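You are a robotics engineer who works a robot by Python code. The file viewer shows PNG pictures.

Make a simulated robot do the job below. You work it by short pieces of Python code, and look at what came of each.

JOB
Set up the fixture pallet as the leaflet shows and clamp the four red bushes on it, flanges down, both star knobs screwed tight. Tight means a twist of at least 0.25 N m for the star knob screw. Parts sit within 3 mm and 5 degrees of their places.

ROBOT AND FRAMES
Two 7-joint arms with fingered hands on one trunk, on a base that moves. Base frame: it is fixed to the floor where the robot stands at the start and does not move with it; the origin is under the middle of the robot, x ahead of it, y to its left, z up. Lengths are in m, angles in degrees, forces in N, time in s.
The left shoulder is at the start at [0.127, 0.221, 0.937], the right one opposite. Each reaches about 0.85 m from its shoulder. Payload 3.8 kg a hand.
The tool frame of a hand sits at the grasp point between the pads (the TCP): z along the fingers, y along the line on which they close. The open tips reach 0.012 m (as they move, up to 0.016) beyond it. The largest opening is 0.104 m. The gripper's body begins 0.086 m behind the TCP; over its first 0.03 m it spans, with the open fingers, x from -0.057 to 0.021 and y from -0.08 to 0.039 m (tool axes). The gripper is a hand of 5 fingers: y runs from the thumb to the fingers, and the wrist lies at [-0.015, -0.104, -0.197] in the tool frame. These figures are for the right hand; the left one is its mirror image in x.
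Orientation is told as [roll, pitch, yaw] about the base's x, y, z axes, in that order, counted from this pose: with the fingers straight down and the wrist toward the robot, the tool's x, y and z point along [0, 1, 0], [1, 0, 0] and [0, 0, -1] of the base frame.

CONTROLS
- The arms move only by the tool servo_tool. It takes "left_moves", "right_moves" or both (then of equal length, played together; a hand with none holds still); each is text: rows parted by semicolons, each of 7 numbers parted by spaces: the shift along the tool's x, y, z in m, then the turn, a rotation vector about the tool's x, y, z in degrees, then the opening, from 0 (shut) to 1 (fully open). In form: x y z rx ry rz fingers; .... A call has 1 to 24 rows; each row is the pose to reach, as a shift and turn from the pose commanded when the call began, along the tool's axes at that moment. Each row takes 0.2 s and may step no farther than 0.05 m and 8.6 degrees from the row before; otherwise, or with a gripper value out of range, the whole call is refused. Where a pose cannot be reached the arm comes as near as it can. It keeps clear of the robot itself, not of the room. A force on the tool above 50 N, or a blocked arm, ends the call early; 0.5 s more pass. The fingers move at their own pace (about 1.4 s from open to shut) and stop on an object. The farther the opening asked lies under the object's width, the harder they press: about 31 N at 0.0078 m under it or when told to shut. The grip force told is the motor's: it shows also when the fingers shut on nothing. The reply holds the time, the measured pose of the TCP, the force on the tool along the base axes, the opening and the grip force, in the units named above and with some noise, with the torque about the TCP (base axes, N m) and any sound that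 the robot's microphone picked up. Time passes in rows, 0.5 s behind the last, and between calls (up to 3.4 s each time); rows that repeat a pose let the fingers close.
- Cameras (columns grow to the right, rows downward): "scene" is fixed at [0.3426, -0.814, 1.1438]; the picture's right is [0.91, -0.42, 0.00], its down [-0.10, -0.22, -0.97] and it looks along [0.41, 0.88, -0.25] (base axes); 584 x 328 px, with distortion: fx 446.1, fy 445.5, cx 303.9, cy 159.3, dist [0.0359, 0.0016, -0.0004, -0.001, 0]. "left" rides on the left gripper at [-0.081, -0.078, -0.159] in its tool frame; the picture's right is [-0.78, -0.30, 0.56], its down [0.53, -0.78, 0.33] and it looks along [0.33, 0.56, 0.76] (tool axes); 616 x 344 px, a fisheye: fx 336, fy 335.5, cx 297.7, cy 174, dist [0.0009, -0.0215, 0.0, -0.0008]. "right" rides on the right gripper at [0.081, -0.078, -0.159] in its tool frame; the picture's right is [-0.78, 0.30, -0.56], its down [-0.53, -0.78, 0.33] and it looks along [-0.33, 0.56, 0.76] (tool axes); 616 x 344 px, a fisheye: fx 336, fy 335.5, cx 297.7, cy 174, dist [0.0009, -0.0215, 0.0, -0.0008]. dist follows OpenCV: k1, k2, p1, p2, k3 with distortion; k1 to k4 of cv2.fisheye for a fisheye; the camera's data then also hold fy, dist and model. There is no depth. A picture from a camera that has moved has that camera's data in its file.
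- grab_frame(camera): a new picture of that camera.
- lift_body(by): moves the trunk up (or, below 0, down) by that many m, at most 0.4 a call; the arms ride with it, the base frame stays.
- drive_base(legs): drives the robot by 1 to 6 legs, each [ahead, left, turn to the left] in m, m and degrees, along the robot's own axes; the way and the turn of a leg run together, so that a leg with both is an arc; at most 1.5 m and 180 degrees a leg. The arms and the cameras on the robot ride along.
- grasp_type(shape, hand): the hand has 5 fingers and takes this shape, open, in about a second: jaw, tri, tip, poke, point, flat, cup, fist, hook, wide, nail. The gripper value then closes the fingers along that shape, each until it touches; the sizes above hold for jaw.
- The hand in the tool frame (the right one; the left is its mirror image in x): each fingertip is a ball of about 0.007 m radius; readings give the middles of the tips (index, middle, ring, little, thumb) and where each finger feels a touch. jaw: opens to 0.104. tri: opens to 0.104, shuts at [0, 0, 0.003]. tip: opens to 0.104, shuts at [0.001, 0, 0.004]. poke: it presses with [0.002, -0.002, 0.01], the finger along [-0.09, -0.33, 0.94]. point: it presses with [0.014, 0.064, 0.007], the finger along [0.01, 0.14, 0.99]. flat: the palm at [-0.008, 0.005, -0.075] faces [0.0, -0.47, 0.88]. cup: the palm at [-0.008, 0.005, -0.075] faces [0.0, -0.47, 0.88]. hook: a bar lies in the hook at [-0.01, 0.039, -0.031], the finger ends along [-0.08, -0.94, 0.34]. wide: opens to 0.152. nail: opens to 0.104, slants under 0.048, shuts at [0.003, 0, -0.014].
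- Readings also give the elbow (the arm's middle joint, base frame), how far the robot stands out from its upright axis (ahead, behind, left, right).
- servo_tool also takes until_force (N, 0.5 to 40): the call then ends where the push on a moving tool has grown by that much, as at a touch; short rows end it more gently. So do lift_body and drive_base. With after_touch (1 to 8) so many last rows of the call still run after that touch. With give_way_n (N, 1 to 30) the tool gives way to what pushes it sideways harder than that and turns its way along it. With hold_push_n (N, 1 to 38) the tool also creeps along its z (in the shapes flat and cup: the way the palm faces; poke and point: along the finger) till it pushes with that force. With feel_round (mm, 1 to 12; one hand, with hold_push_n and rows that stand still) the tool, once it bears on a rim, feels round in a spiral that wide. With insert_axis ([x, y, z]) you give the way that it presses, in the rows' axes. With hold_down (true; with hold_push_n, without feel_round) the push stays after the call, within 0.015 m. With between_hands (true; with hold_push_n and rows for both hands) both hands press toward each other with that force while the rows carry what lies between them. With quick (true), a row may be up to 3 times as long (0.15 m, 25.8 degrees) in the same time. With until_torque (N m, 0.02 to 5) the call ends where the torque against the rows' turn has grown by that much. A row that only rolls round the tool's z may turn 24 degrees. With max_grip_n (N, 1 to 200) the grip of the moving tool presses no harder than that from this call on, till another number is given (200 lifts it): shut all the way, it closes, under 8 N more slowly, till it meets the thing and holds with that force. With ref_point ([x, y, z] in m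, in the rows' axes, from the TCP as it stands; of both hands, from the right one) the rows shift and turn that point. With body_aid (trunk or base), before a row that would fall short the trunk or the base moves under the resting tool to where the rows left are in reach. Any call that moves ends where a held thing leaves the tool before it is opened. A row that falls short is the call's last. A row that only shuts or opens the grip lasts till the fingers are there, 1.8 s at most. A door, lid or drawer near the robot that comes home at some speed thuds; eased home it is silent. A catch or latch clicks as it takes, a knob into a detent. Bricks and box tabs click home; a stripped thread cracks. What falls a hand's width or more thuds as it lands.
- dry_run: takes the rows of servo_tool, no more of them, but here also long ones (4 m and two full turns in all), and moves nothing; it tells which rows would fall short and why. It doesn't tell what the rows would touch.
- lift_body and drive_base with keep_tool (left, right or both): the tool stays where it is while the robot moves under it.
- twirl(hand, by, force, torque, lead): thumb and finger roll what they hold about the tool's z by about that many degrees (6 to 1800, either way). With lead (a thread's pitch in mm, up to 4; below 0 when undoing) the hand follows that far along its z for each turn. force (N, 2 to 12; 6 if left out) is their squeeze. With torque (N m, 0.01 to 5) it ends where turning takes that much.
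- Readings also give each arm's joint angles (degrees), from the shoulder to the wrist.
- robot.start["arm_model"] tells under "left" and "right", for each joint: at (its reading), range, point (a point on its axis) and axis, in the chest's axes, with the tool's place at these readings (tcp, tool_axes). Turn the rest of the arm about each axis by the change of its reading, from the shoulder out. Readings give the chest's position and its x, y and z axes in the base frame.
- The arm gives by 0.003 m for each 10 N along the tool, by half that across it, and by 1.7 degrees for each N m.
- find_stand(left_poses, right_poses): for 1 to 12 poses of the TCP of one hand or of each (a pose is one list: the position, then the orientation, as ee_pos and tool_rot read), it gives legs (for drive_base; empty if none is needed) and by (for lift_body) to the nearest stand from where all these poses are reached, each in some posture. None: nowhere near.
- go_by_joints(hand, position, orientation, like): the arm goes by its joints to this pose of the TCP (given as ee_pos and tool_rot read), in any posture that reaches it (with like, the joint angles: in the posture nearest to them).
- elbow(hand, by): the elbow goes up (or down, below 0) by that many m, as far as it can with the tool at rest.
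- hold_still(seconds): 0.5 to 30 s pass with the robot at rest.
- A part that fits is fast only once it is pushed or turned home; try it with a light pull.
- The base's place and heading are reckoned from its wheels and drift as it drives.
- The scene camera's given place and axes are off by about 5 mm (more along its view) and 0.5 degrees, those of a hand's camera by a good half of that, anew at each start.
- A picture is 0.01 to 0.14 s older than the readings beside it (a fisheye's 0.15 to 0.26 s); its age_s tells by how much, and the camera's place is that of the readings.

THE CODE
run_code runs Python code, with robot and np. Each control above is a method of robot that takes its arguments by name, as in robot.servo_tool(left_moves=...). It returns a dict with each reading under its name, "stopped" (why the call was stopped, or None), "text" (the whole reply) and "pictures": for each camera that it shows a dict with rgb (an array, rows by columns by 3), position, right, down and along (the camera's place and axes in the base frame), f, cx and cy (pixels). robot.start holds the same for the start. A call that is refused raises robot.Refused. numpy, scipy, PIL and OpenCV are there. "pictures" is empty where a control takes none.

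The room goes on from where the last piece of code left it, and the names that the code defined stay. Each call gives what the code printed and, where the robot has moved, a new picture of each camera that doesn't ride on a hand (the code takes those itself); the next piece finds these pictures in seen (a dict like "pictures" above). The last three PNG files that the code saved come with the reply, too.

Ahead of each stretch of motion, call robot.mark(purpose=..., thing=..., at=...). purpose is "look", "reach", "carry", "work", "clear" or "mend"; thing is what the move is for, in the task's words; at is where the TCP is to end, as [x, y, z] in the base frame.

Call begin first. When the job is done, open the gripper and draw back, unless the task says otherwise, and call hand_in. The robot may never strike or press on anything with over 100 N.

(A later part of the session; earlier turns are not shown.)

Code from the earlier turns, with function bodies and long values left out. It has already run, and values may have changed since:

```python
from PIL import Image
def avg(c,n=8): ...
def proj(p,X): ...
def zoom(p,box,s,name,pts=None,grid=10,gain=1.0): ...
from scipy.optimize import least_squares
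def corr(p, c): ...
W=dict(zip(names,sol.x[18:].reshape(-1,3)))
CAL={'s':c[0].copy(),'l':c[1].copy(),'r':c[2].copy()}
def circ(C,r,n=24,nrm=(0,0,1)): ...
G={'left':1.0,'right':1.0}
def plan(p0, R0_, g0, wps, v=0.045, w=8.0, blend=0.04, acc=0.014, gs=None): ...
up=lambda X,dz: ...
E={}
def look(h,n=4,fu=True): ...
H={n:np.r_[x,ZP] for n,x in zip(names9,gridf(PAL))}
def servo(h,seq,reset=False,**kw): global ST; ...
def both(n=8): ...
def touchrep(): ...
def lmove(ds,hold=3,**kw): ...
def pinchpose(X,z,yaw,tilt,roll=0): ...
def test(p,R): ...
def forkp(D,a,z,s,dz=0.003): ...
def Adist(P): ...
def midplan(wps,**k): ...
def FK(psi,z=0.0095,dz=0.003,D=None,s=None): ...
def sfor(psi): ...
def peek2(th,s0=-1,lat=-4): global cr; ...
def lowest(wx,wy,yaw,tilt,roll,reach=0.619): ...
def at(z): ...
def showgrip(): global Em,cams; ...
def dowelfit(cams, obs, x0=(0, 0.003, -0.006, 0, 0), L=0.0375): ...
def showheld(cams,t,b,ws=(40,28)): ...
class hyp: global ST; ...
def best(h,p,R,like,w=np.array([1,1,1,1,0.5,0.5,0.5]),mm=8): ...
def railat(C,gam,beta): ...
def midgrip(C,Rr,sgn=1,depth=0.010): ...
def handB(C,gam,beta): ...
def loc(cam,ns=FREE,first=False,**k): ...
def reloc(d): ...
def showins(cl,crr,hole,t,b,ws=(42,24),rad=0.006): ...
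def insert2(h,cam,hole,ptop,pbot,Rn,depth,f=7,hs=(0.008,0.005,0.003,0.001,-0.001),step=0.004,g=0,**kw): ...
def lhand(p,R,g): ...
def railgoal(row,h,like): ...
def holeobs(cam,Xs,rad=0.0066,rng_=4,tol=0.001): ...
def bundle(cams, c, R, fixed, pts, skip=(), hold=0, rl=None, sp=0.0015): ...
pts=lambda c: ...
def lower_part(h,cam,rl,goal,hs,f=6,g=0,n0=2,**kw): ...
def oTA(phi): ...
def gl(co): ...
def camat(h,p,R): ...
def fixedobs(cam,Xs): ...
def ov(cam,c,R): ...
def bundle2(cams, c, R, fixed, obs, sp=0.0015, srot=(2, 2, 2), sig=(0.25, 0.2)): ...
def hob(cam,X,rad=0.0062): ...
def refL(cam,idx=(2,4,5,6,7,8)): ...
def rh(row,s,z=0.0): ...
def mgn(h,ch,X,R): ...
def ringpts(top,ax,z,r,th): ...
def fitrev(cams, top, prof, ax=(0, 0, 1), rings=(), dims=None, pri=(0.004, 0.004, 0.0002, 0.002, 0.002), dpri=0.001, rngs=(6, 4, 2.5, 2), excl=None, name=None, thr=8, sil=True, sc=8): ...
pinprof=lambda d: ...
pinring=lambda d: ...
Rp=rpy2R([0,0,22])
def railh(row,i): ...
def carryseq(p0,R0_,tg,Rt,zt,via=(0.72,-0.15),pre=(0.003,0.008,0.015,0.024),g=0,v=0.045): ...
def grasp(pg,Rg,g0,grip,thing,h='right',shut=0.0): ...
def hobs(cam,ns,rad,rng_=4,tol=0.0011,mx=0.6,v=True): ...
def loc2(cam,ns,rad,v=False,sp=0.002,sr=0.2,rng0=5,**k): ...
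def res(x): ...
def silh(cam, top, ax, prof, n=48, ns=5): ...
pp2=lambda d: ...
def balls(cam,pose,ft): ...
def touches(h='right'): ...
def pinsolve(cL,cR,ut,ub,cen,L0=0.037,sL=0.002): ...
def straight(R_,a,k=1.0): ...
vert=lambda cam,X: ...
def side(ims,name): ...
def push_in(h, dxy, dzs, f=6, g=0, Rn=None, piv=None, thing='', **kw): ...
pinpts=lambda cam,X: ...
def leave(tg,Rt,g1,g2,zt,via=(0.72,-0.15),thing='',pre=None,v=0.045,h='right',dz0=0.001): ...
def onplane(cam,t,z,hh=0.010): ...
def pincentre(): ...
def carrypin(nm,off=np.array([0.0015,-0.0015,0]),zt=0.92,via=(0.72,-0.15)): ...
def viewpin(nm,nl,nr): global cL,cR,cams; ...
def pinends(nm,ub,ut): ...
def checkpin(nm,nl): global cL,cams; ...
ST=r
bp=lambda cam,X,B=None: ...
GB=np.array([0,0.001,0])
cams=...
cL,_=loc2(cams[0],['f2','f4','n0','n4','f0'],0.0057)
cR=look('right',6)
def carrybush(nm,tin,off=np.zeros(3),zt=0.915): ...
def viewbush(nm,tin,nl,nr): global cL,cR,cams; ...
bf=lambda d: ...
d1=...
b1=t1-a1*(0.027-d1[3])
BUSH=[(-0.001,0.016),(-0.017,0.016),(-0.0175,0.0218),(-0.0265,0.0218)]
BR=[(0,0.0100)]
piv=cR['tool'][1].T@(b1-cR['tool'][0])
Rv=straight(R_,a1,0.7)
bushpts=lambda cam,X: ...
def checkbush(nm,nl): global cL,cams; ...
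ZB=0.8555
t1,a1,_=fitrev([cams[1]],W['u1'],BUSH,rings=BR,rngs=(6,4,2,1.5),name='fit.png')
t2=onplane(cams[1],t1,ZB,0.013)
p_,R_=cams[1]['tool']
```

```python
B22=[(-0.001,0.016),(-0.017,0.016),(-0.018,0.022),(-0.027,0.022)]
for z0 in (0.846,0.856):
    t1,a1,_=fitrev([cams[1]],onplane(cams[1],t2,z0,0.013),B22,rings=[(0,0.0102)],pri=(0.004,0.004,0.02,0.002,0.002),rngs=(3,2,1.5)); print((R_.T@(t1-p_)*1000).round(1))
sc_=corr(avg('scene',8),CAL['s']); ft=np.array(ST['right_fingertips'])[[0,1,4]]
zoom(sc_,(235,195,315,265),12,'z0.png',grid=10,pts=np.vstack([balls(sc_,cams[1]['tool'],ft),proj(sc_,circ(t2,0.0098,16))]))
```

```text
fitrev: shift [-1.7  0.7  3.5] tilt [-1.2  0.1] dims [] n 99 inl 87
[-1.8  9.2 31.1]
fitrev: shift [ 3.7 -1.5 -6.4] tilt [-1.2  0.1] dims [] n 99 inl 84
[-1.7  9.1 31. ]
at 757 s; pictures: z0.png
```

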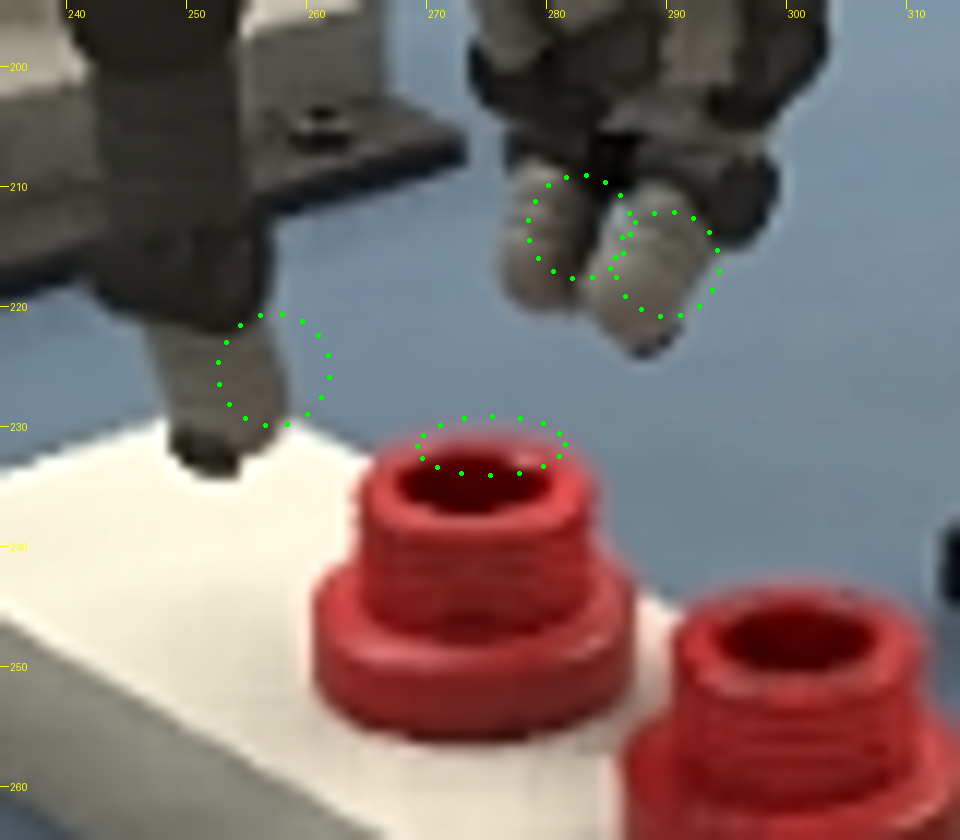

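```python
def along(cam,t,zt):
    p_,R_=cam['tool']; m=R_.T@(t-p_)+np.array([0,0,0.012]); C=R_.T@(cam['position']-p_); return p_+R_@(C+(m-C)*(zt+0.012-C[2])/(m[2]-C[2])-np.array([0,0,0.012]))
t3=along(cams[1],t1,0.0285); print((R_.T@(t3-p_)*1000).round(1))
GB=np.array([0,0.0005,0])
def grasp2(pg,Rg,g0,grip,thing,h='right',n=2):
    robot.mark(purpose="reach",thing=thing,at=[float(x) for x in pg])
    p0,R0_=E[h]; mid_=np.r_[pg[:2],pg[2]+0.7*(p0[2]-pg[2])]
    sq=plan(p0,R0_,G[h],[(mid_,Rg,g0),(pg,Rg,g0)],acc=0.006,v=0.02,blend=0.004)+[(pg,Rg,0.0)]*n
    r=servo(h,sq,max_grip_n=grip); print(ST[h+'_fingertips']); return r
r=grasp2(up(t3,-0.0015)-Rp@GB,Rp,0.46,12,'red bush')
cR=look('right',6); p_,R_=cR['tool']
tb,ab,_=fitrev([cR],t3,BUSH,rings=BR,pri=(0.004,0.004,0.02,0.03,0.03),rngs=(4,2,1.5),name='fit.png'); tin=R_.T@(tb-p_); print('in tool',(tin*1000).round(1))
zoom(corr(avg('scene',4),CAL['s']),(235,195,315,265),10,'z0.png',grid=10)
```

```text
[-0.7  8.1 28.5]
t 759.6 right [ 0.5913 -0.1961  0.8506] [-0.2, 0.1, 21.7] F [0.2, 0.2, 1.5] T [0.01, -0.03, -0.04] gap 0.0261 grip 8.5 q [-4.9, 71.1, -37.6, 123.6, 10.2, -48.1, 68.1] stopped: None
    right_mean force: [-0.14, 0.26, 0.86]
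    right_touch: [[0.0057, 0.0165, 0.0098], [-0.0073, 0.0137, 0.003], -, -, [-0.0009, -0.0172, 0.0029]]
    right joints allow a turn about the tool's z of: [110.0, -30.0]
    meas-aim mm [-0.3 -1.1  0. ] deg [-0.22  0.02 -0.3 ] meas-chain [-0.1 -5.7  1.1]
[[0.0091, 0.0182, 0.0045], [-0.0087, 0.018, 0.0025], [-0.0251, -0.0071, -0.059], [-0.0363, -0.008, -0.065], [-0.0003, -0.0233, 0.0036]]
fitrev: shift [-1.  -2.2  1.7] tilt [0.1 1.3] dims [] n 99 inl 83
in tool [-1.1 -1.  -2.9]
at 760 s; pictures: scene, fit.png, z0.png
```

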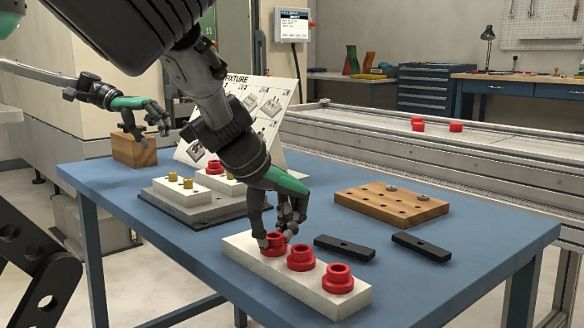

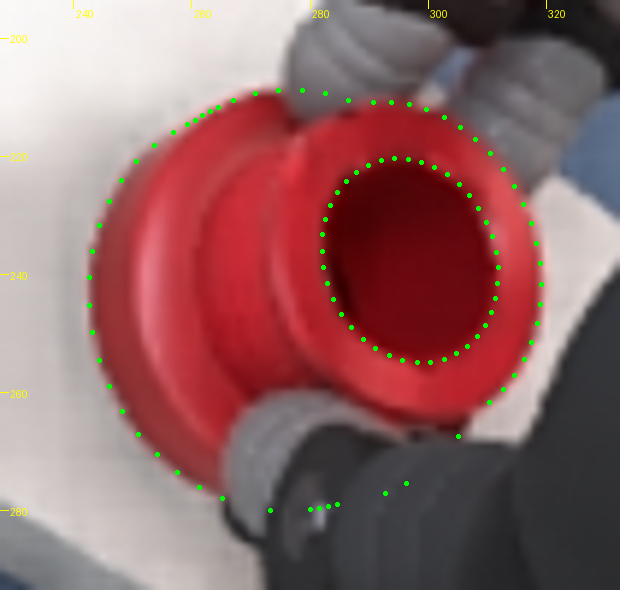

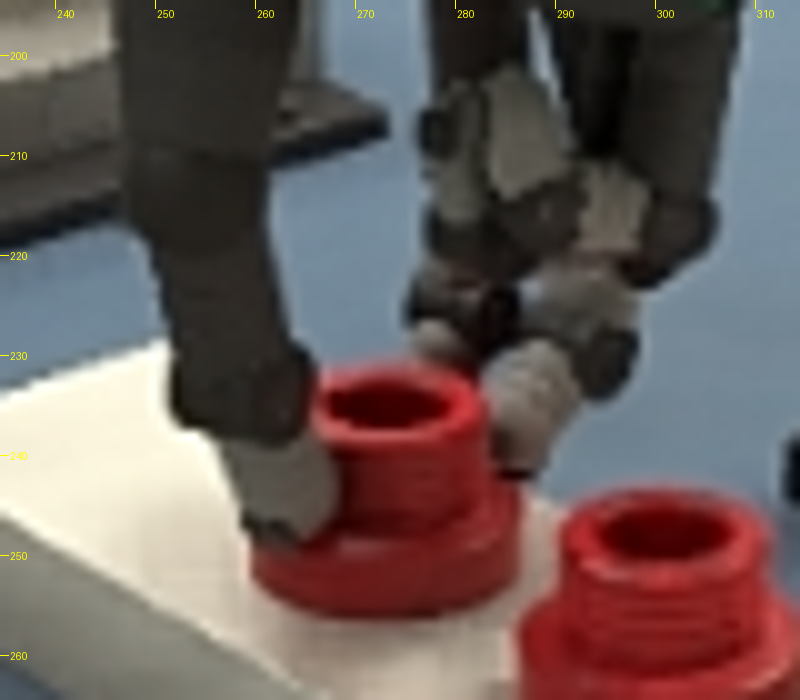

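```python
BUSH=[(-0.001,0.016),(-0.016,0.016),(-0.017,0.022),(-0.027,0.022)]; BR=[(0,0.0101)]
def viewbush(nm,tin,nl,nr):
    global cL,cR,cams
    cams=both(8); cL,_=loc2(cams[0],nl,0.0057); cR,_=loc2(cams[1],nr,0.0064,v=True); p_,R_=cR['tool']
    t,a,_=fitrev([cR],p_+R_@tin,BUSH,rings=BR,pri=(0.003,0.003,0.01,0.05,0.05),rngs=(4,2,1.5)); b=t-a*0.027
    print('mono: top in tool',(R_.T@(t-p_)*1000).round(1),'tilt',np.degrees(a[:2]).round(1),'bottom - pin top',((b-up(H[nm],0.0205))*1000).round(1))
    t,a,_=fitrev([cL,cR],t,BUSH,ax=a,rings=BR,pri=(0.003,0.003,0.003,0.05,0.05),rngs=(3,2,1.5),name='fit.png',sc=10)
    b=t-a*0.027; print('top in tool',(R_.T@(t-p_)*1000).round(1),'tilt',np.degrees(a[:2]).round(1),'bottom - pin top',((b-up(H[nm],0.0205))*1000).round(1))
    Image.fromarray(np.hstack([c_['rgb'] for c_ in cams]).astype(np.uint8)).resize((1848,516)).save('b.png'); return t,a,b
if carrybush('n3',tin,off=np.array([0,0,0.001])):
    t1,a1,b1=viewbush('n3',tin,['f0','f4','n0','n4'],['f4','h12','h11','f2','n4'])
    t_,a_,_=fitrev([cL,cR],up(H['f3'],0.028),BUSH,rings=BR,pri=(0.002,0.002,0.003,0.03,0.03),rngs=(3,2,1.5),name='z0.png',sc=10); print('f3 bush top',((t_-H['f3'])*1000).round(1),np.degrees(a_[:2]))
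```

```text
14 every row is in reach
t 762.9 right [0.5008 0.1725 0.9038] [-0.2, 0.2, 21.7] F [-0.7, 0.1, -1.3] T [0.02, -0.03, 0.02] gap 0.0236 grip 12.3 q [28.3, 2.1, -63.7, 94.9, -7.9, -88.9, 63.6] stopped: None
    right_touch: [[0.007, 0.0173, 0.0098], [-0.0067, 0.0127, 0.0029], -, -, [0.0, -0.0174, 0.003]]
    right joints allow a turn about the tool's z of: [30.0, -170.0]
    meas-aim mm [1.1 0.1 0.1] deg [-0.26  0.11 -0.3 ] meas-chain [ 3.2 -4.  -2. ]
[[0.0099, 0.0175, 0.0048], [-0.0082, 0.0185, 0.0033], [-0.0253, -0.0032, -0.0652], [-0.0369, -0.0058, -0.0695], [-0.0003, -0.0233, 0.0036]] [ 0.3189 -0.3113  1.0466]
pnp: tool shift mm [-0.8  2.2 -1.2] rms px 0.15
pnp: tool shift mm [-1.1  2.4 -1.5] rms px 0.19
pnp: tool shift mm [2.  1.  2.2] rms px 0.28
   f4 [ 0.3 -0.4] 6.3 0.23 40 
   h12 [-0.2  0.3] 6.4 0.34 40 
   f2 [ 3.1 -0.5] 4.3 0.4 24 x
   n4 [0.  0.1] 6.4 0.11 40 
pnp: tool shift mm [2.1 1.  2.1] rms px 0.28
fitrev: shift [ 0.9  0.2 -1.1] tilt [0.5 2.3] dims [] n 92 inl 71
mono: top in tool [-1.3 -0.2 -1.9] tilt [0.5 2.3] bottom - pin top [3.5 0.4 8.1]
fitrev: shift [ 0.8 -0.6 -1.7] tilt [ 0.2 -0.8] dims [] n 202 inl 135
top in tool [-2.1  0.3 -0.2] tilt [0.7 1.5] bottom - pin top [4.2 0.1 6.4]
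fitrev: shift [ 1.3 -0.6  0.6] tilt [0.6 0.6] dims [] n 202 inl 145
f3 bush top [ 1.3 -0.6 28.6] [0.565  0.6334]
at 763 s; pictures: scene, fit.png, b.png, z0.png
```

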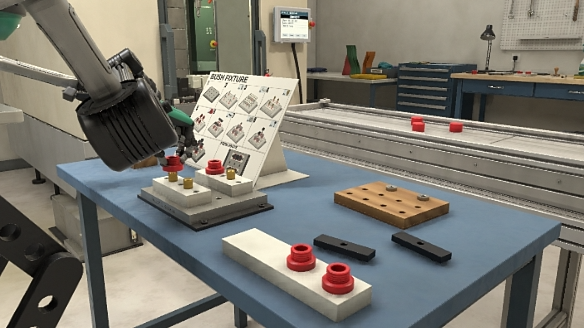

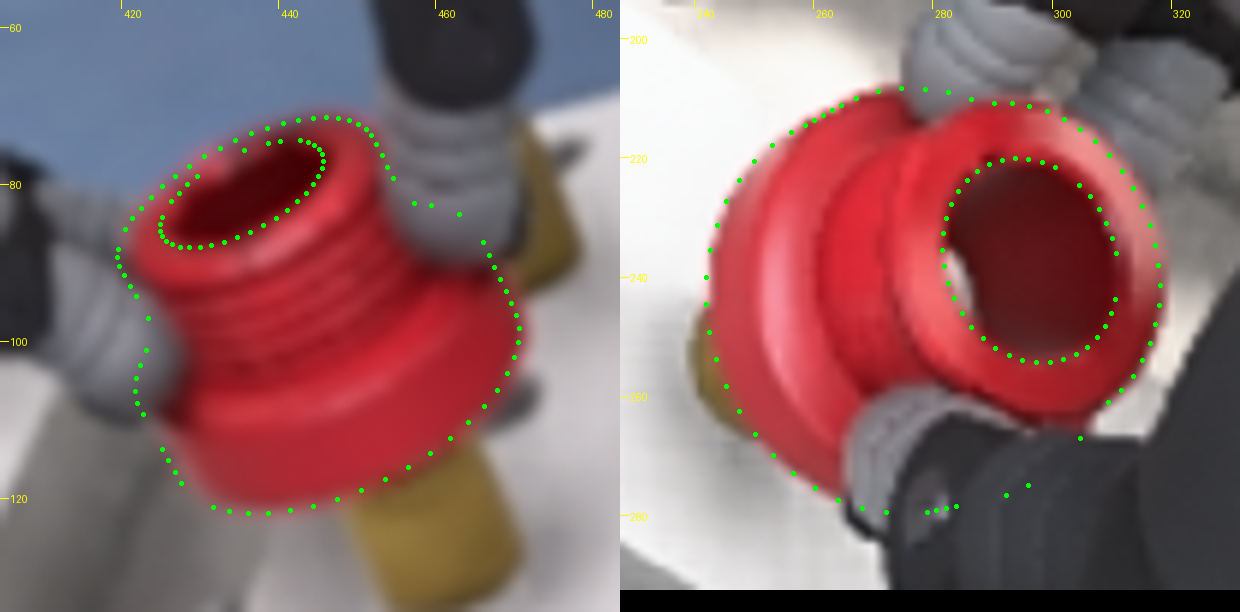

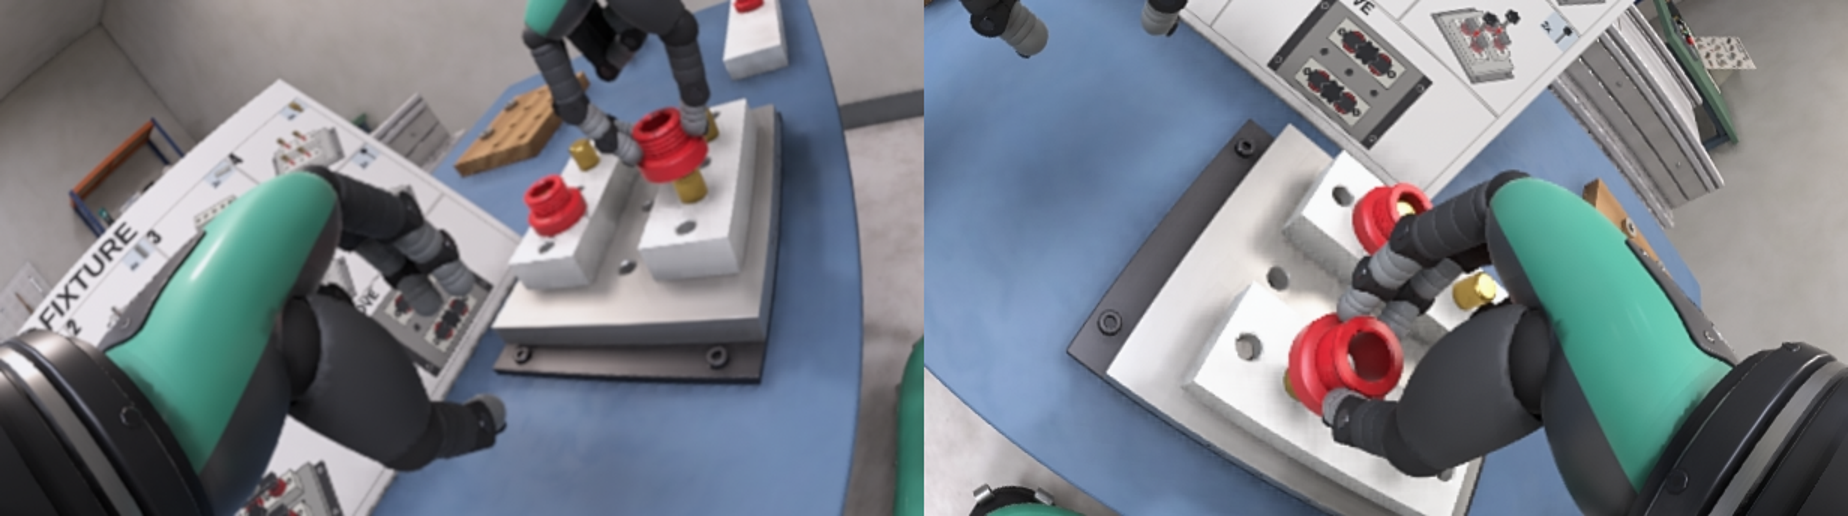

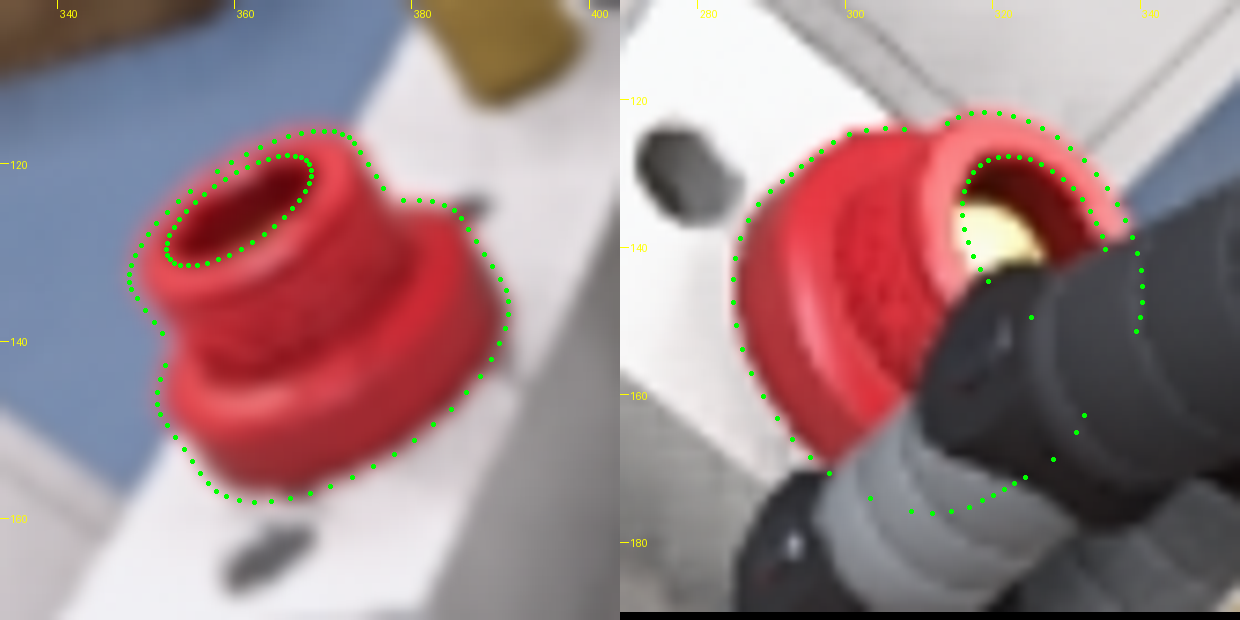

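```python
r=push_in('right',np.array([-0.0032,-0.0002]),(0.001,0.004,0.007,0.011,0.016,0.021,0.025,0.028,0.031),f=6,thing='red bush')
checkbush('n3',['f0','f4','n0','n4'])
```

```text
t 765.3 right [0.498  0.1723 0.8791] [-0.2, 0.0, 21.7] F [-0.5, 0.0, 2.4] T [-0.03, -0.04, 0.01] gap 0.018 grip 11.9 q [26.8, 2.2, -64.6, 92.0, -9.5, -85.4, 65.1] stopped: stopped in row 9 (right hand): the force on the tool changed by as much as was asked; the commanded pose now lies on the row's line, as far along as the tool got
    right_touch: [[0.0077, 0.0096, 0.0041], [-0.0052, 0.0143, 0.009], -, -, [0.0003, -0.0169, 0.0031]]
    right joints allow a turn about the tool's z of: [30.0, -160.0]
    stopped in row 9 (right hand): the force on the tool changed by as much as was asked; the commanded pose now lies on the row's line, as far along as the tool got
    meas-aim mm [ 0.7 -0.1  6.4] deg [ 0.11 -0.15 -0.12] meas-chain None
went down mm 24.610505542731364
pnp: tool shift mm [ 0.1  1.9 -1.6] rms px 0.03
pnp: tool shift mm [ 0.1  1.8 -2.2] rms px 0.21
at 765 s; pictures: scene, z0.png
```

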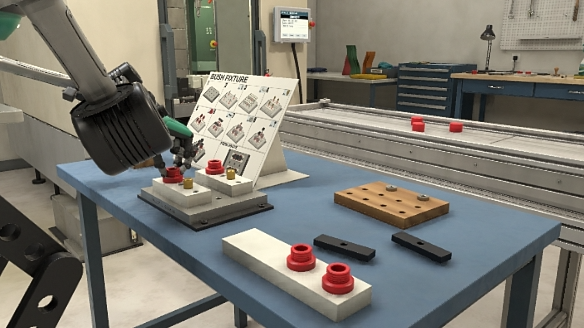

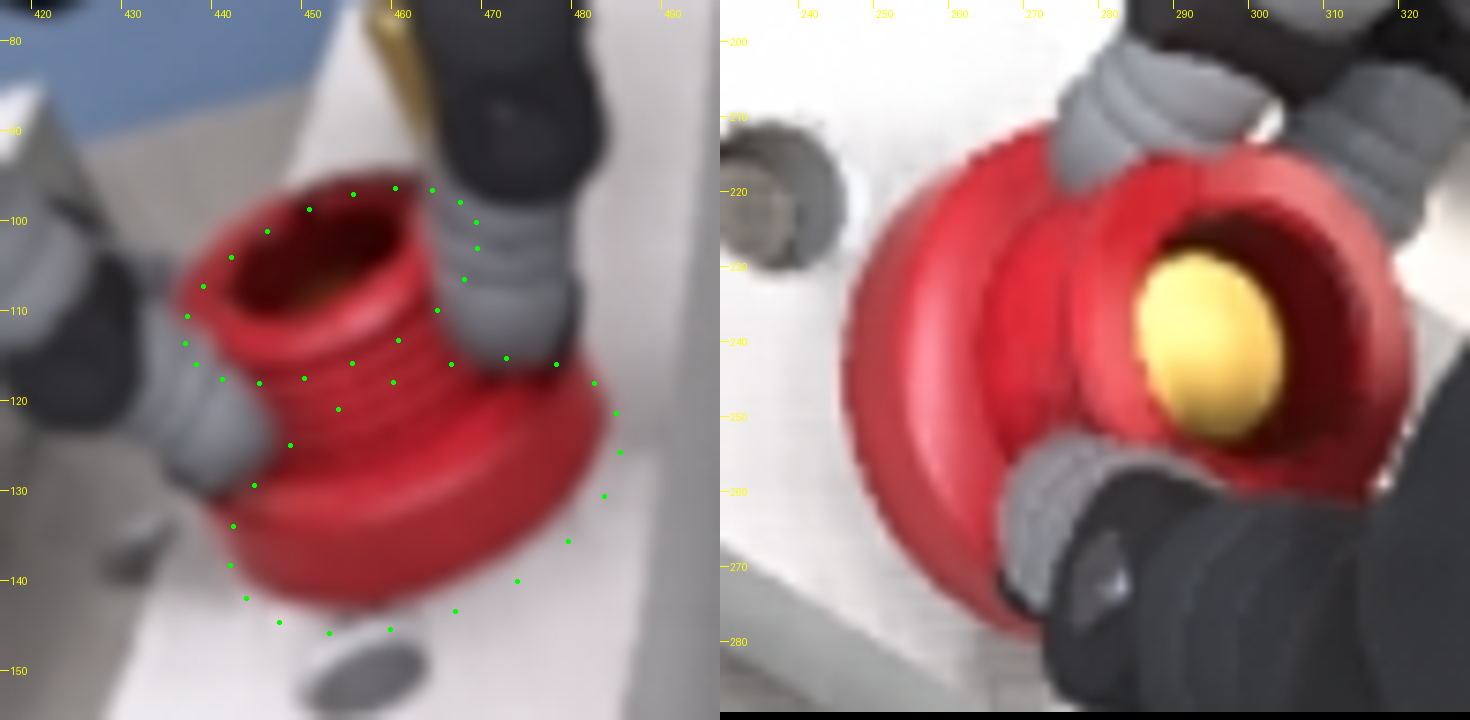

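```python
for k in ('u2','u3'): W[k]=np.r_[W[k][:2]+np.array([0.0062,-0.001]),0.853]
def nextbush(k,zt=0.915):
    global t1,cams
    p_,R_=E['right']
    r=leave(up(W[k],0.026)-Rp@GB,Rp,0.48,0.46,zt,via=None,thing='red bush',pre=[(up(p_,0.0005),R_,0.48),(up(p_,0.001),R_,0.48),(up(p_,0.005),R_,0.48)])
    if r is None: return
    cams=both(8); p_,R_=cams[1]['tool']
    t1,a1,_=fitrev([cams[1]],W[k],B22,rings=[(0,0.0102)],pri=(0.004,0.004,0.02,0.002,0.002),rngs=(6,4,2,1.5),name='fit.png'); print(t1,(R_.T@(t1-p_)*1000).round(1))
    Image.fromarray(np.hstack([c_['rgb'] for c_ in cams]).astype(np.uint8)).resize((1848,516)).save('b.png')
nextbush('u2')
```

```text
t 770.2 right [ 0.6103 -0.2538  0.8765] [0.3, 0.3, 22.1] F [-0.4, -0.1, -0.3] T [0.01, 0.02, -0.02] gap 0.048 grip 0.1 q [-11.7, 88.8, -32.0, 124.3, 14.6, -35.8, 77.1] stopped: None
    right joints allow a turn about the tool's z of: [130.0, -20.0]
    meas-aim mm [ 0.2  0.2 -2.5] deg [0.17 0.39 0.1 ] meas-chain [ 0.2  0.2 -2.5]
fitrev: shift [ 2.1 -1.5 -4.2] tilt [-1.3  0.1] dims [] n 94 inl 80
[ 0.6127 -0.2553  0.8488] [-2.6  1.  28.3]
at 770 s; pictures: scene, fit.png, b.png
```

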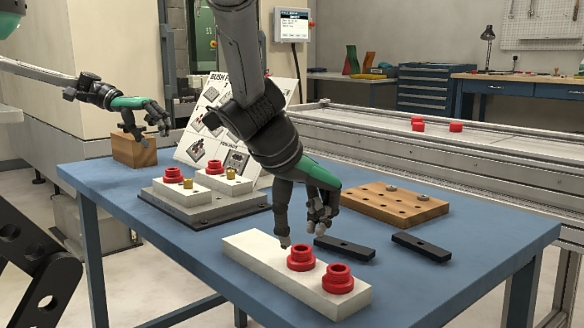

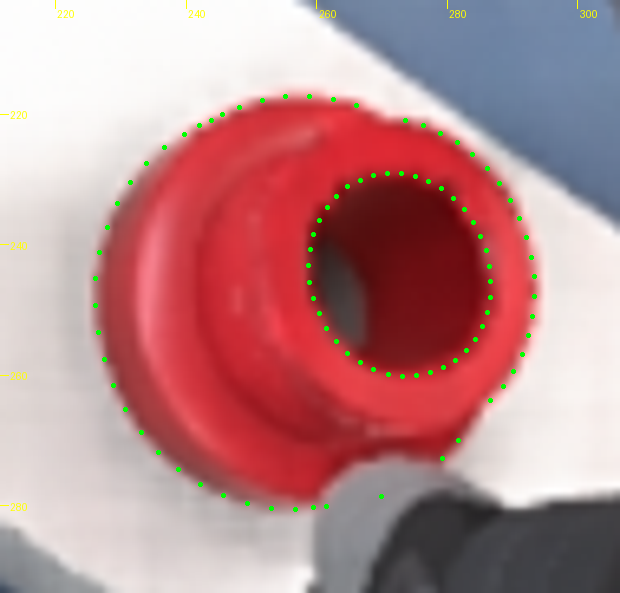

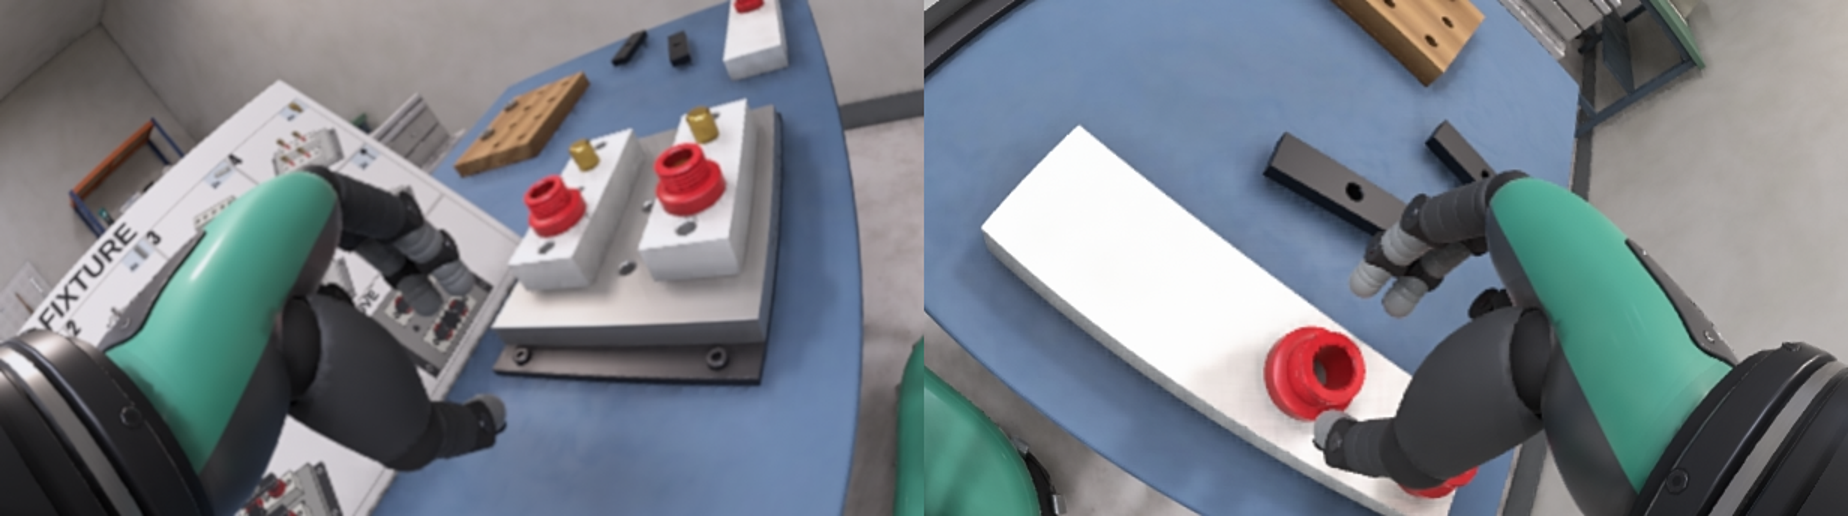

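```python
cS1=cams[1]
def takebush():
    global tin
    p_,R_=cams[1]['tool']; zt=(R_.T@(t1-p_))[2]; t3=along(cams[1],t1,zt-0.0027)
    r=grasp2(t3-Rp@np.array([-0.0005,0,0]),Rp,0.46,12,'red bush'); tc=touches()
    cR=look('right',6); p_,R_=cR['tool']
    tb,ab,_=fitrev([cR],t3,BUSH,rings=BR,pri=(0.004,0.004,0.02,0.03,0.03),rngs=(4,2,1.5),name='z1.png'); tin=R_.T@(tb-p_); print('in tool',(tin*1000).round(1),np.degrees(ab[:2]).round(1))
    return tc is not None and len(tc)==3 and ST['right_gripper_force']>5 and np.abs(tin).max()<0.006
if takebush() and carrybush('f1',tin,off=np.array([-0.001,0,0.001])):
    t1,a1,b1=viewbush('f1',tin,['f0','f4','n0','n4'],['f4','h12','h11','h10','f2'])
```

```text
t 772.9 right [ 0.6109 -0.2542  0.8517] [-0.2, 0.0, 22.1] F [0.8, -0.3, 0.1] T [-0.01, 0.02, 0.02] gap 0.0228 grip 8.4 q [-11.8, 83.1, -33.0, 120.7, 11.5, -35.8, 74.6] stopped: None
    right_mean force: [0.14, 0.31, 0.44]
    right_touch: [[0.0076, 0.0108, 0.0038], [-0.0062, 0.0125, 0.0038], -, -, [-0.0003, -0.0187, 0.0036]]
    right joints allow a turn about the tool's z of: [100.0, -20.0]
    meas-aim mm [-0.2  0.   0.2] deg [-0.19 -0.08  0.1 ] meas-chain [ 0.5  0.7 -1.7]
[[0.0096, 0.016, 0.0043], [-0.0086, 0.0167, 0.0045], [-0.0252, -0.0075, -0.0584], [-0.0357, -0.008, -0.064], [0.0, -0.0244, 0.003]]
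fitrev: shift [-1.2 -1.6  0.4] tilt [-1.3  1.3] dims [] n 98 inl 82
in tool [-1.3 -1.5  0.1] [-1.3  1.3]
15 every row is in reach
t 776.3 right [0.619  0.1379 0.9075] [-0.1, 0.0, 21.8] F [-0.3, -1.3, -0.4] T [-0.01, -0.01, 0.0] gap 0.0222 grip 12.4 q [33.9, 9.0, -54.0, 88.8, 1.9, -79.1, 54.1] stopped: None
    right_touch: [[0.008, 0.011, 0.0034], [-0.0068, 0.0122, 0.0041], -, -, [-0.0001, -0.0172, 0.0037]]
    right joints allow a turn about the tool's z of: [60.0, -130.0]
    meas-aim mm [0.8 0.5 0.8] deg [-0.09 -0.04 -0.2 ] meas-chain [ 1.3  0.9 -0.3]
[[0.0103, 0.0151, 0.0039], [-0.0086, 0.0167, 0.0045], [-0.0251, -0.0042, -0.0661], [-0.0375, -0.0055, -0.071], [0.0, -0.0233, 0.0033]] [ 0.3457 -0.3434  1.0651]
pnp: tool shift mm [ 0.1  1.9 -1.7] rms px 0.03
pnp: tool shift mm [-0.1  2.5 -1.3] rms px 0.32
pnp: tool shift mm [-1.3 -3.1  5.2] rms px 0.41
   f4 [-0.4 -0.6] 6.5 0.17 40 
   h12 [-0.   0.2] 6.8 0.08 40 
   h11 [-0.   0.3] 6.5 0.22 40 
   h10 [0.4 1.1] 6.4 0.21 40 
   f2 [ 0.2 -0.2] 6.4 0.14 40 
pnp: tool shift mm [-1.8 -3.2  6.8] rms px 0.42
fitrev: shift [ 0.9 -0.3 -0.3] tilt [-0.9  2.3] dims [] n 95 inl 79
mono: top in tool [-1.9 -0.8  0.4] tilt [-0.9  2.3] bottom - pin top [-1.2 -2.9 13. ]
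fitrev: shift [-0.4  0.3  0.7] tilt [0.2 0.5] dims [] n 166 inl 103
top in tool [-1.4 -1.  -0.3] tilt [-0.7  2.8] bottom - pin top [-1.7 -2.8 13.7]
at 776 s; pictures: scene, z1.png, fit.png, b.png
```

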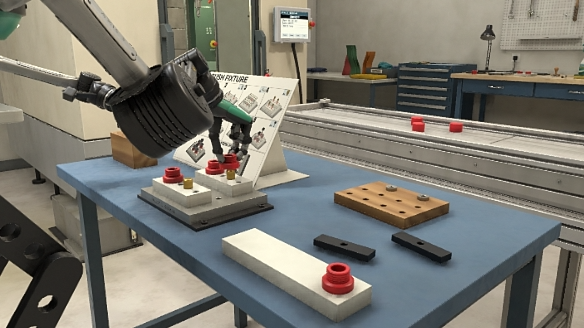

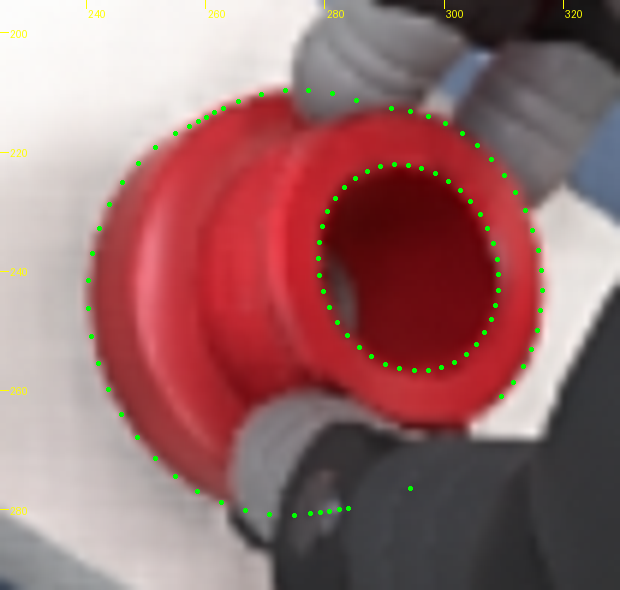

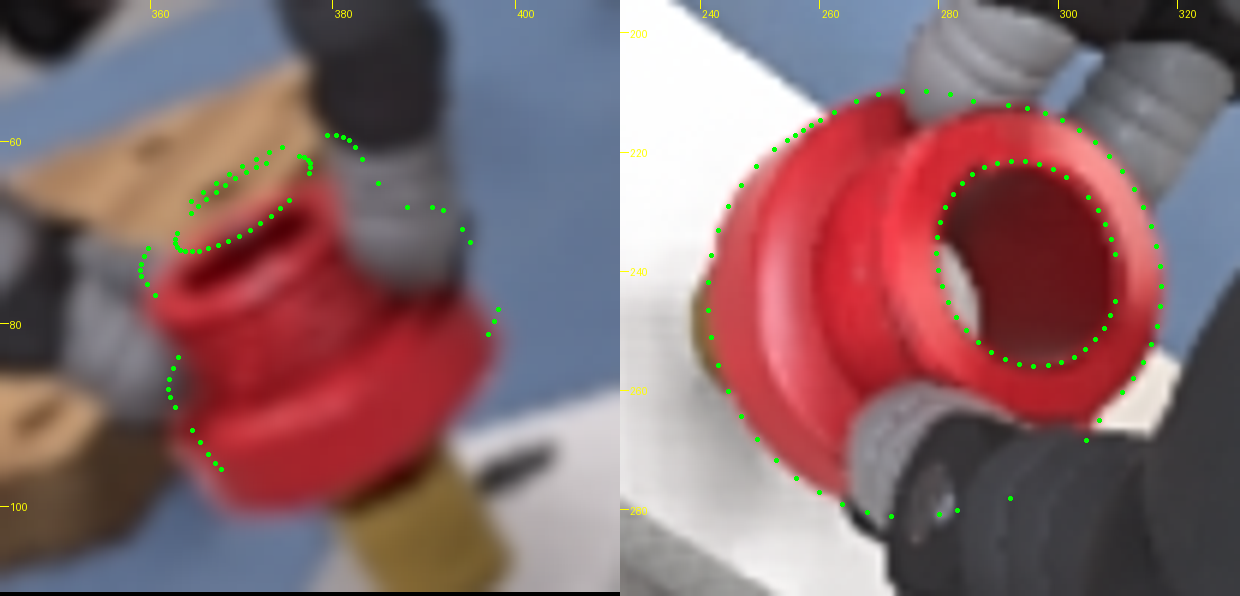

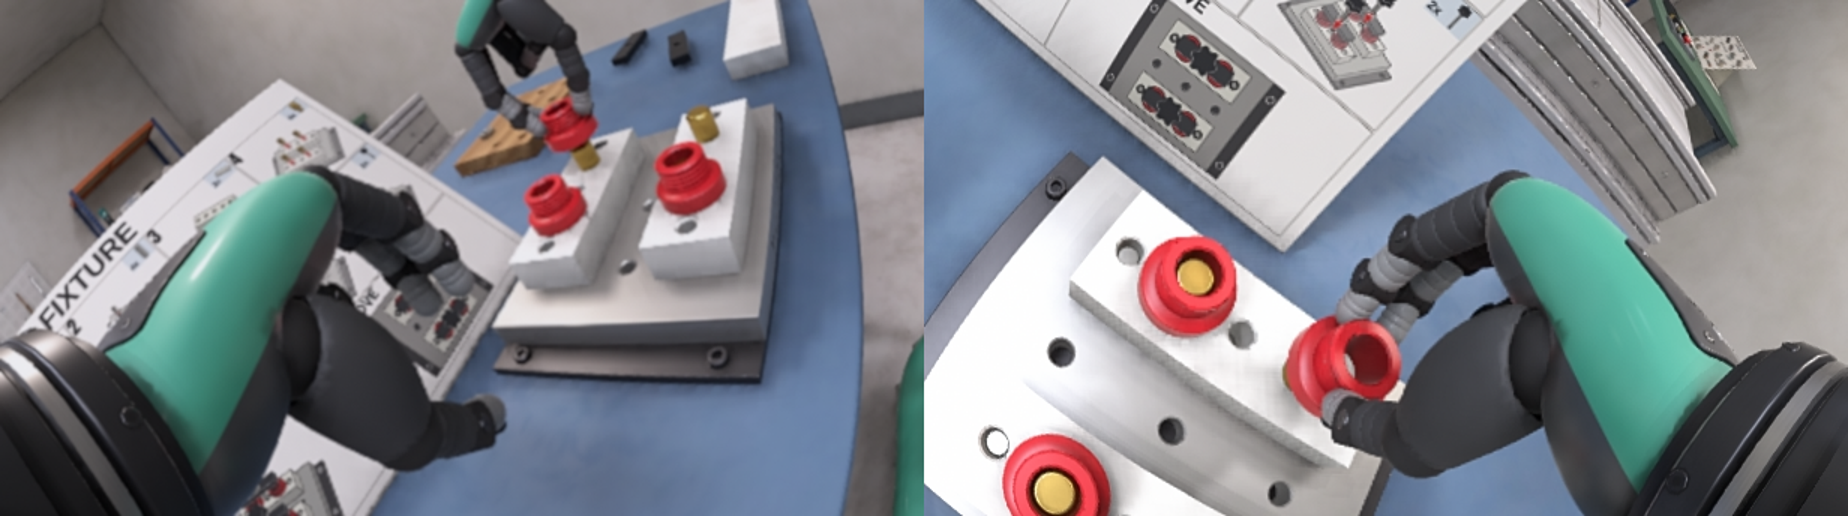

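```python
cRa,ob=loc2(cams[1],['f2','f4','h10','h11'],0.0064,v=True,sp=0.0012,sr=0.5)
for cr in (cR,cRa):
    p_,R_=cr['tool']; m=p_+R_@np.array([-1.5e-3,-1e-3,0.0]); v_=m-cr['position']; t0=m+v_*(0.9065-m[2])/v_[2]
    t,a,_=fitrev([cL,cr],t0,BUSH,rings=BR,pri=(0.003,0.003,0.003,0.05,0.05),rngs=(4,3,2,1.5),name='fit.png',sc=10); b=t-a*0.027
    print('top in tool',(R_.T@(t-p_)*1000).round(1),'tilt',np.degrees(a[:2]).round(1),'bottom - pin top',((b-up(H['f1'],0.0205))*1000).round(1))
    t_,a_,_=fitrev([cL,cr],up(H['f3'],0.028),BUSH,rings=BR,pri=(0.002,0.002,0.003,0.03,0.03),rngs=(3,2,1.5)); print('f3 bush top',((t_-H['f3'])*1000).round(1),np.degrees(a_[:2]))
```

```text
pnp: tool shift mm [-1.5 -2.5  5.4] rms px 0.48
   f2 [ 0.3 -0.1] 6.4 0.12 40 
   f4 [-0.4 -0.6] 6.5 0.18 40 
   h10 [0.5 0.8] 6.4 0.18 40 
   h11 [-0.   0.3] 6.5 0.21 40 
pnp: tool shift mm [-2.4 -2.4  7.2] rms px 0.34
fitrev: shift [0.  0.2 0. ] tilt [1.2 0.2] dims [] n 193 inl 107
top in tool [-4.7  2.2  6.5] tilt [1.2 0.2] bottom - pin top [ 1.6 -3.4  6.9]
fitrev: shift [ 1.  -0.9  0.4] tilt [ 0.  -0.8] dims [] n 209 inl 157
f3 bush top [ 1.  -0.9 28.4] [ 0.016  -0.8325]
fitrev: shift [-0.2  0.4  0.2] tilt [1.7 0.9] dims [] n 194 inl 120
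top in tool [-4.7  2.3  6.7] tilt [1.7 0.9] bottom - pin top [ 1.  -3.1  7.1]
fitrev: shift [ 0.6 -0.5  0.6] tilt [-0.4 -0.5] dims [] n 210 inl 163
f3 bush top [ 0.6 -0.5 28.6] [-0.4423 -0.529 ]
at 776 s; pictures: fit.png
```

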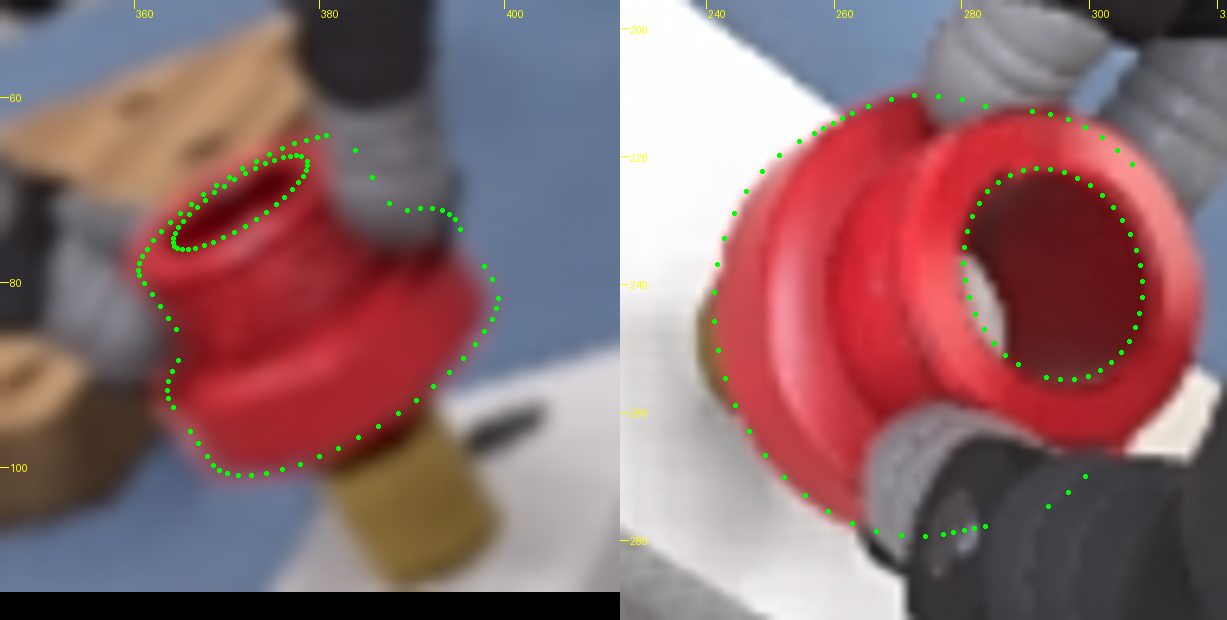

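```python
r=push_in('right',np.array([-0.0012,0.0030]),(0.001,0.004,0.007,0.011,0.016,0.021,0.025,0.028,0.031),f=6,thing='red bush')
checkbush('f1',['f4','n0','n4'])
```

```text
t 778.0 right [0.6165 0.139  0.8989] [0.1, -0.4, 22.0] F [0.3, -0.1, -0.4] T [0.03, -0.03, -0.01] gap 0.0201 grip 12.0 q [34.1, 9.2, -55.4, 87.9, 1.6, -77.8, 55.4] stopped: stopped in row 6 (right hand): the force on the tool changed by as much as was asked; the commanded pose now lies on the row's line, as far along as the tool got
    right_touch: [[0.0081, 0.011, 0.0033], [-0.0058, 0.013, 0.0073], -, -, [-0.0009, -0.018, 0.0034]]
    right joints allow a turn about the tool's z of: [60.0, -130.0]
    stopped in row 6 (right hand): the force on the tool changed by as much as was asked; the commanded pose now lies on the row's line, as far along as the tool got
    meas-aim mm [-0.8 -3.  23.7] deg [ 0.25 -0.28  0.03] meas-chain None
went down mm 7.297489921676781
pnp: tool shift mm [-0.4  2.2 -1.5] rms px 0.13
pnp: tool shift mm [-0.4  2.2 -1.5] rms px 0.14
at 778 s; pictures: scene, z0.png
```

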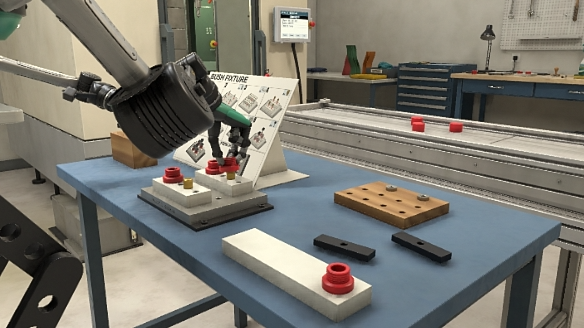

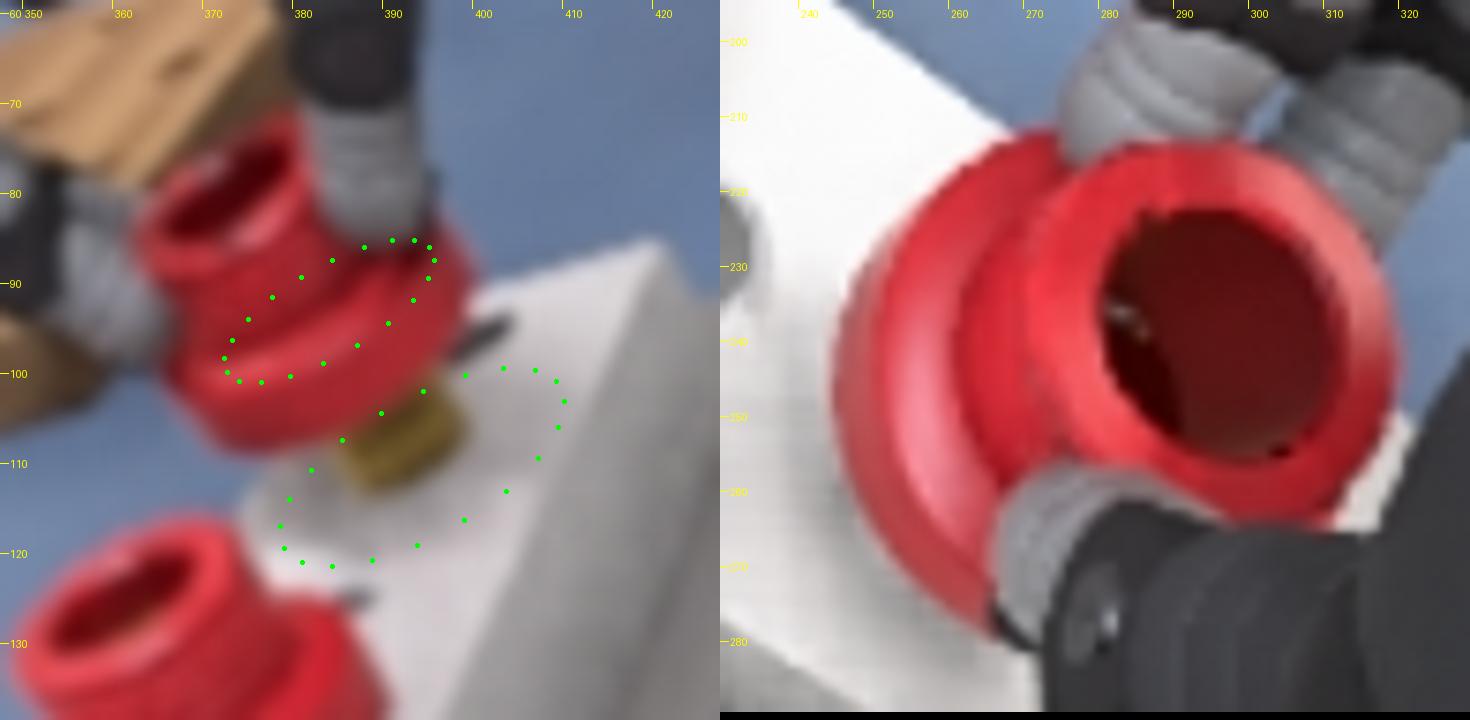

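```python
cams=both(8); cL,_=loc2(cams[0],['f4','n0','n4'],0.0057); cR,_=loc2(cams[1],['f4','f2','h12','h11','h10'],0.0064,v=True)
def bushfit(nm,ztop,tin=np.array([-0.0015,-0.001,0])):
    # the right camera's range is weak: slide it along its line of sight until the bush's size agrees with the stereo height
    p_,R_=cR['tool']; t,a,_=fitrev([cR],p_+R_@tin,BUSH,rings=BR,pri=(0.003,0.003,0.01,0.15,0.15),rngs=(5,3,2,1.5)); print('mono in tool',(R_.T@(t-p_)*1000).round(1),np.degrees(a[:2]).round(1))
    v_=up(H[nm],0.02)-cR['position']; v_/=np.linalg.norm(v_); best_=[]
    t2,a2,_=fitrev([cL],t+v_*(ztop-t[2])/v_[2],BUSH,ax=a,rings=BR,pri=(0.004,0.004,0.004,0.1,0.1),rngs=(5,3,2,1.5))
    # range at which the left view agrees
    s=least_squares(lambda s:proj(cL,t-a*0.013+v_*s[0])[0]-proj(cL,t2-a2*0.013)[0],[0.0],x_scale=.001); print('slide',s.x*1000,s.fun.round(1))
    c2=corr(cR,np.r_[v_*s.x[0],0,0,0])
    t,a,_=fitrev([cL,c2],t+v_*s.x[0],BUSH,ax=a,rings=BR,pri=(0.003,0.003,0.003,0.1,0.1),rngs=(3,2,1.5),name='fit.png',sc=10); b=t-a*0.027
    print('tilt',np.degrees(a[:2]).round(1),'bottom - pin top',((b-up(H[nm],0.0205))*1000).round(1)); return t,a,b,R_.T@(b-p_-v_*s.x[0])
t1,a1,b1,piv=bushfit('f1',0.898)
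```

```text
pnp: tool shift mm [-0.4  2.2 -1.5] rms px 0.13
pnp: tool shift mm [-0.4  2.2 -1.5] rms px 0.12
pnp: tool shift mm [-1.3  1.1  1.2] rms px 0.41
   f4 [-0.1 -0.3] 6.5 0.17 40 
   f2 [ 0.6 -0.4] 6.6 0.15 40 
   h12 [-0.2  0.1] 6.9 0.08 40 
   h11 [0.1 0.4] 6.5 0.25 40 
pnp: tool shift mm [-1.3  1.1  1.3] rms px 0.43
fitrev: shift [ 0.2 -0.6  0.6] tilt [-3.5  6.2] dims [] n 89 inl 67
mono in tool [-2.1 -1.  -0.6] [-3.5  6.1]
fitrev: shift [ 8.7 -6.7 -2.4] tilt [ 4.3 -3.3] dims [] n 108 inl 80
slide [2.0895] [ 0.3 -0.1]
fitrev: shift [ 0.6 -0.1  0.9] tilt [1.4 0.5] dims [] n 189 inl 131
tilt [-2.1  6.6] bottom - pin top [0.2 1.2 0.7]
at 778 s; pictures: fit.png
```

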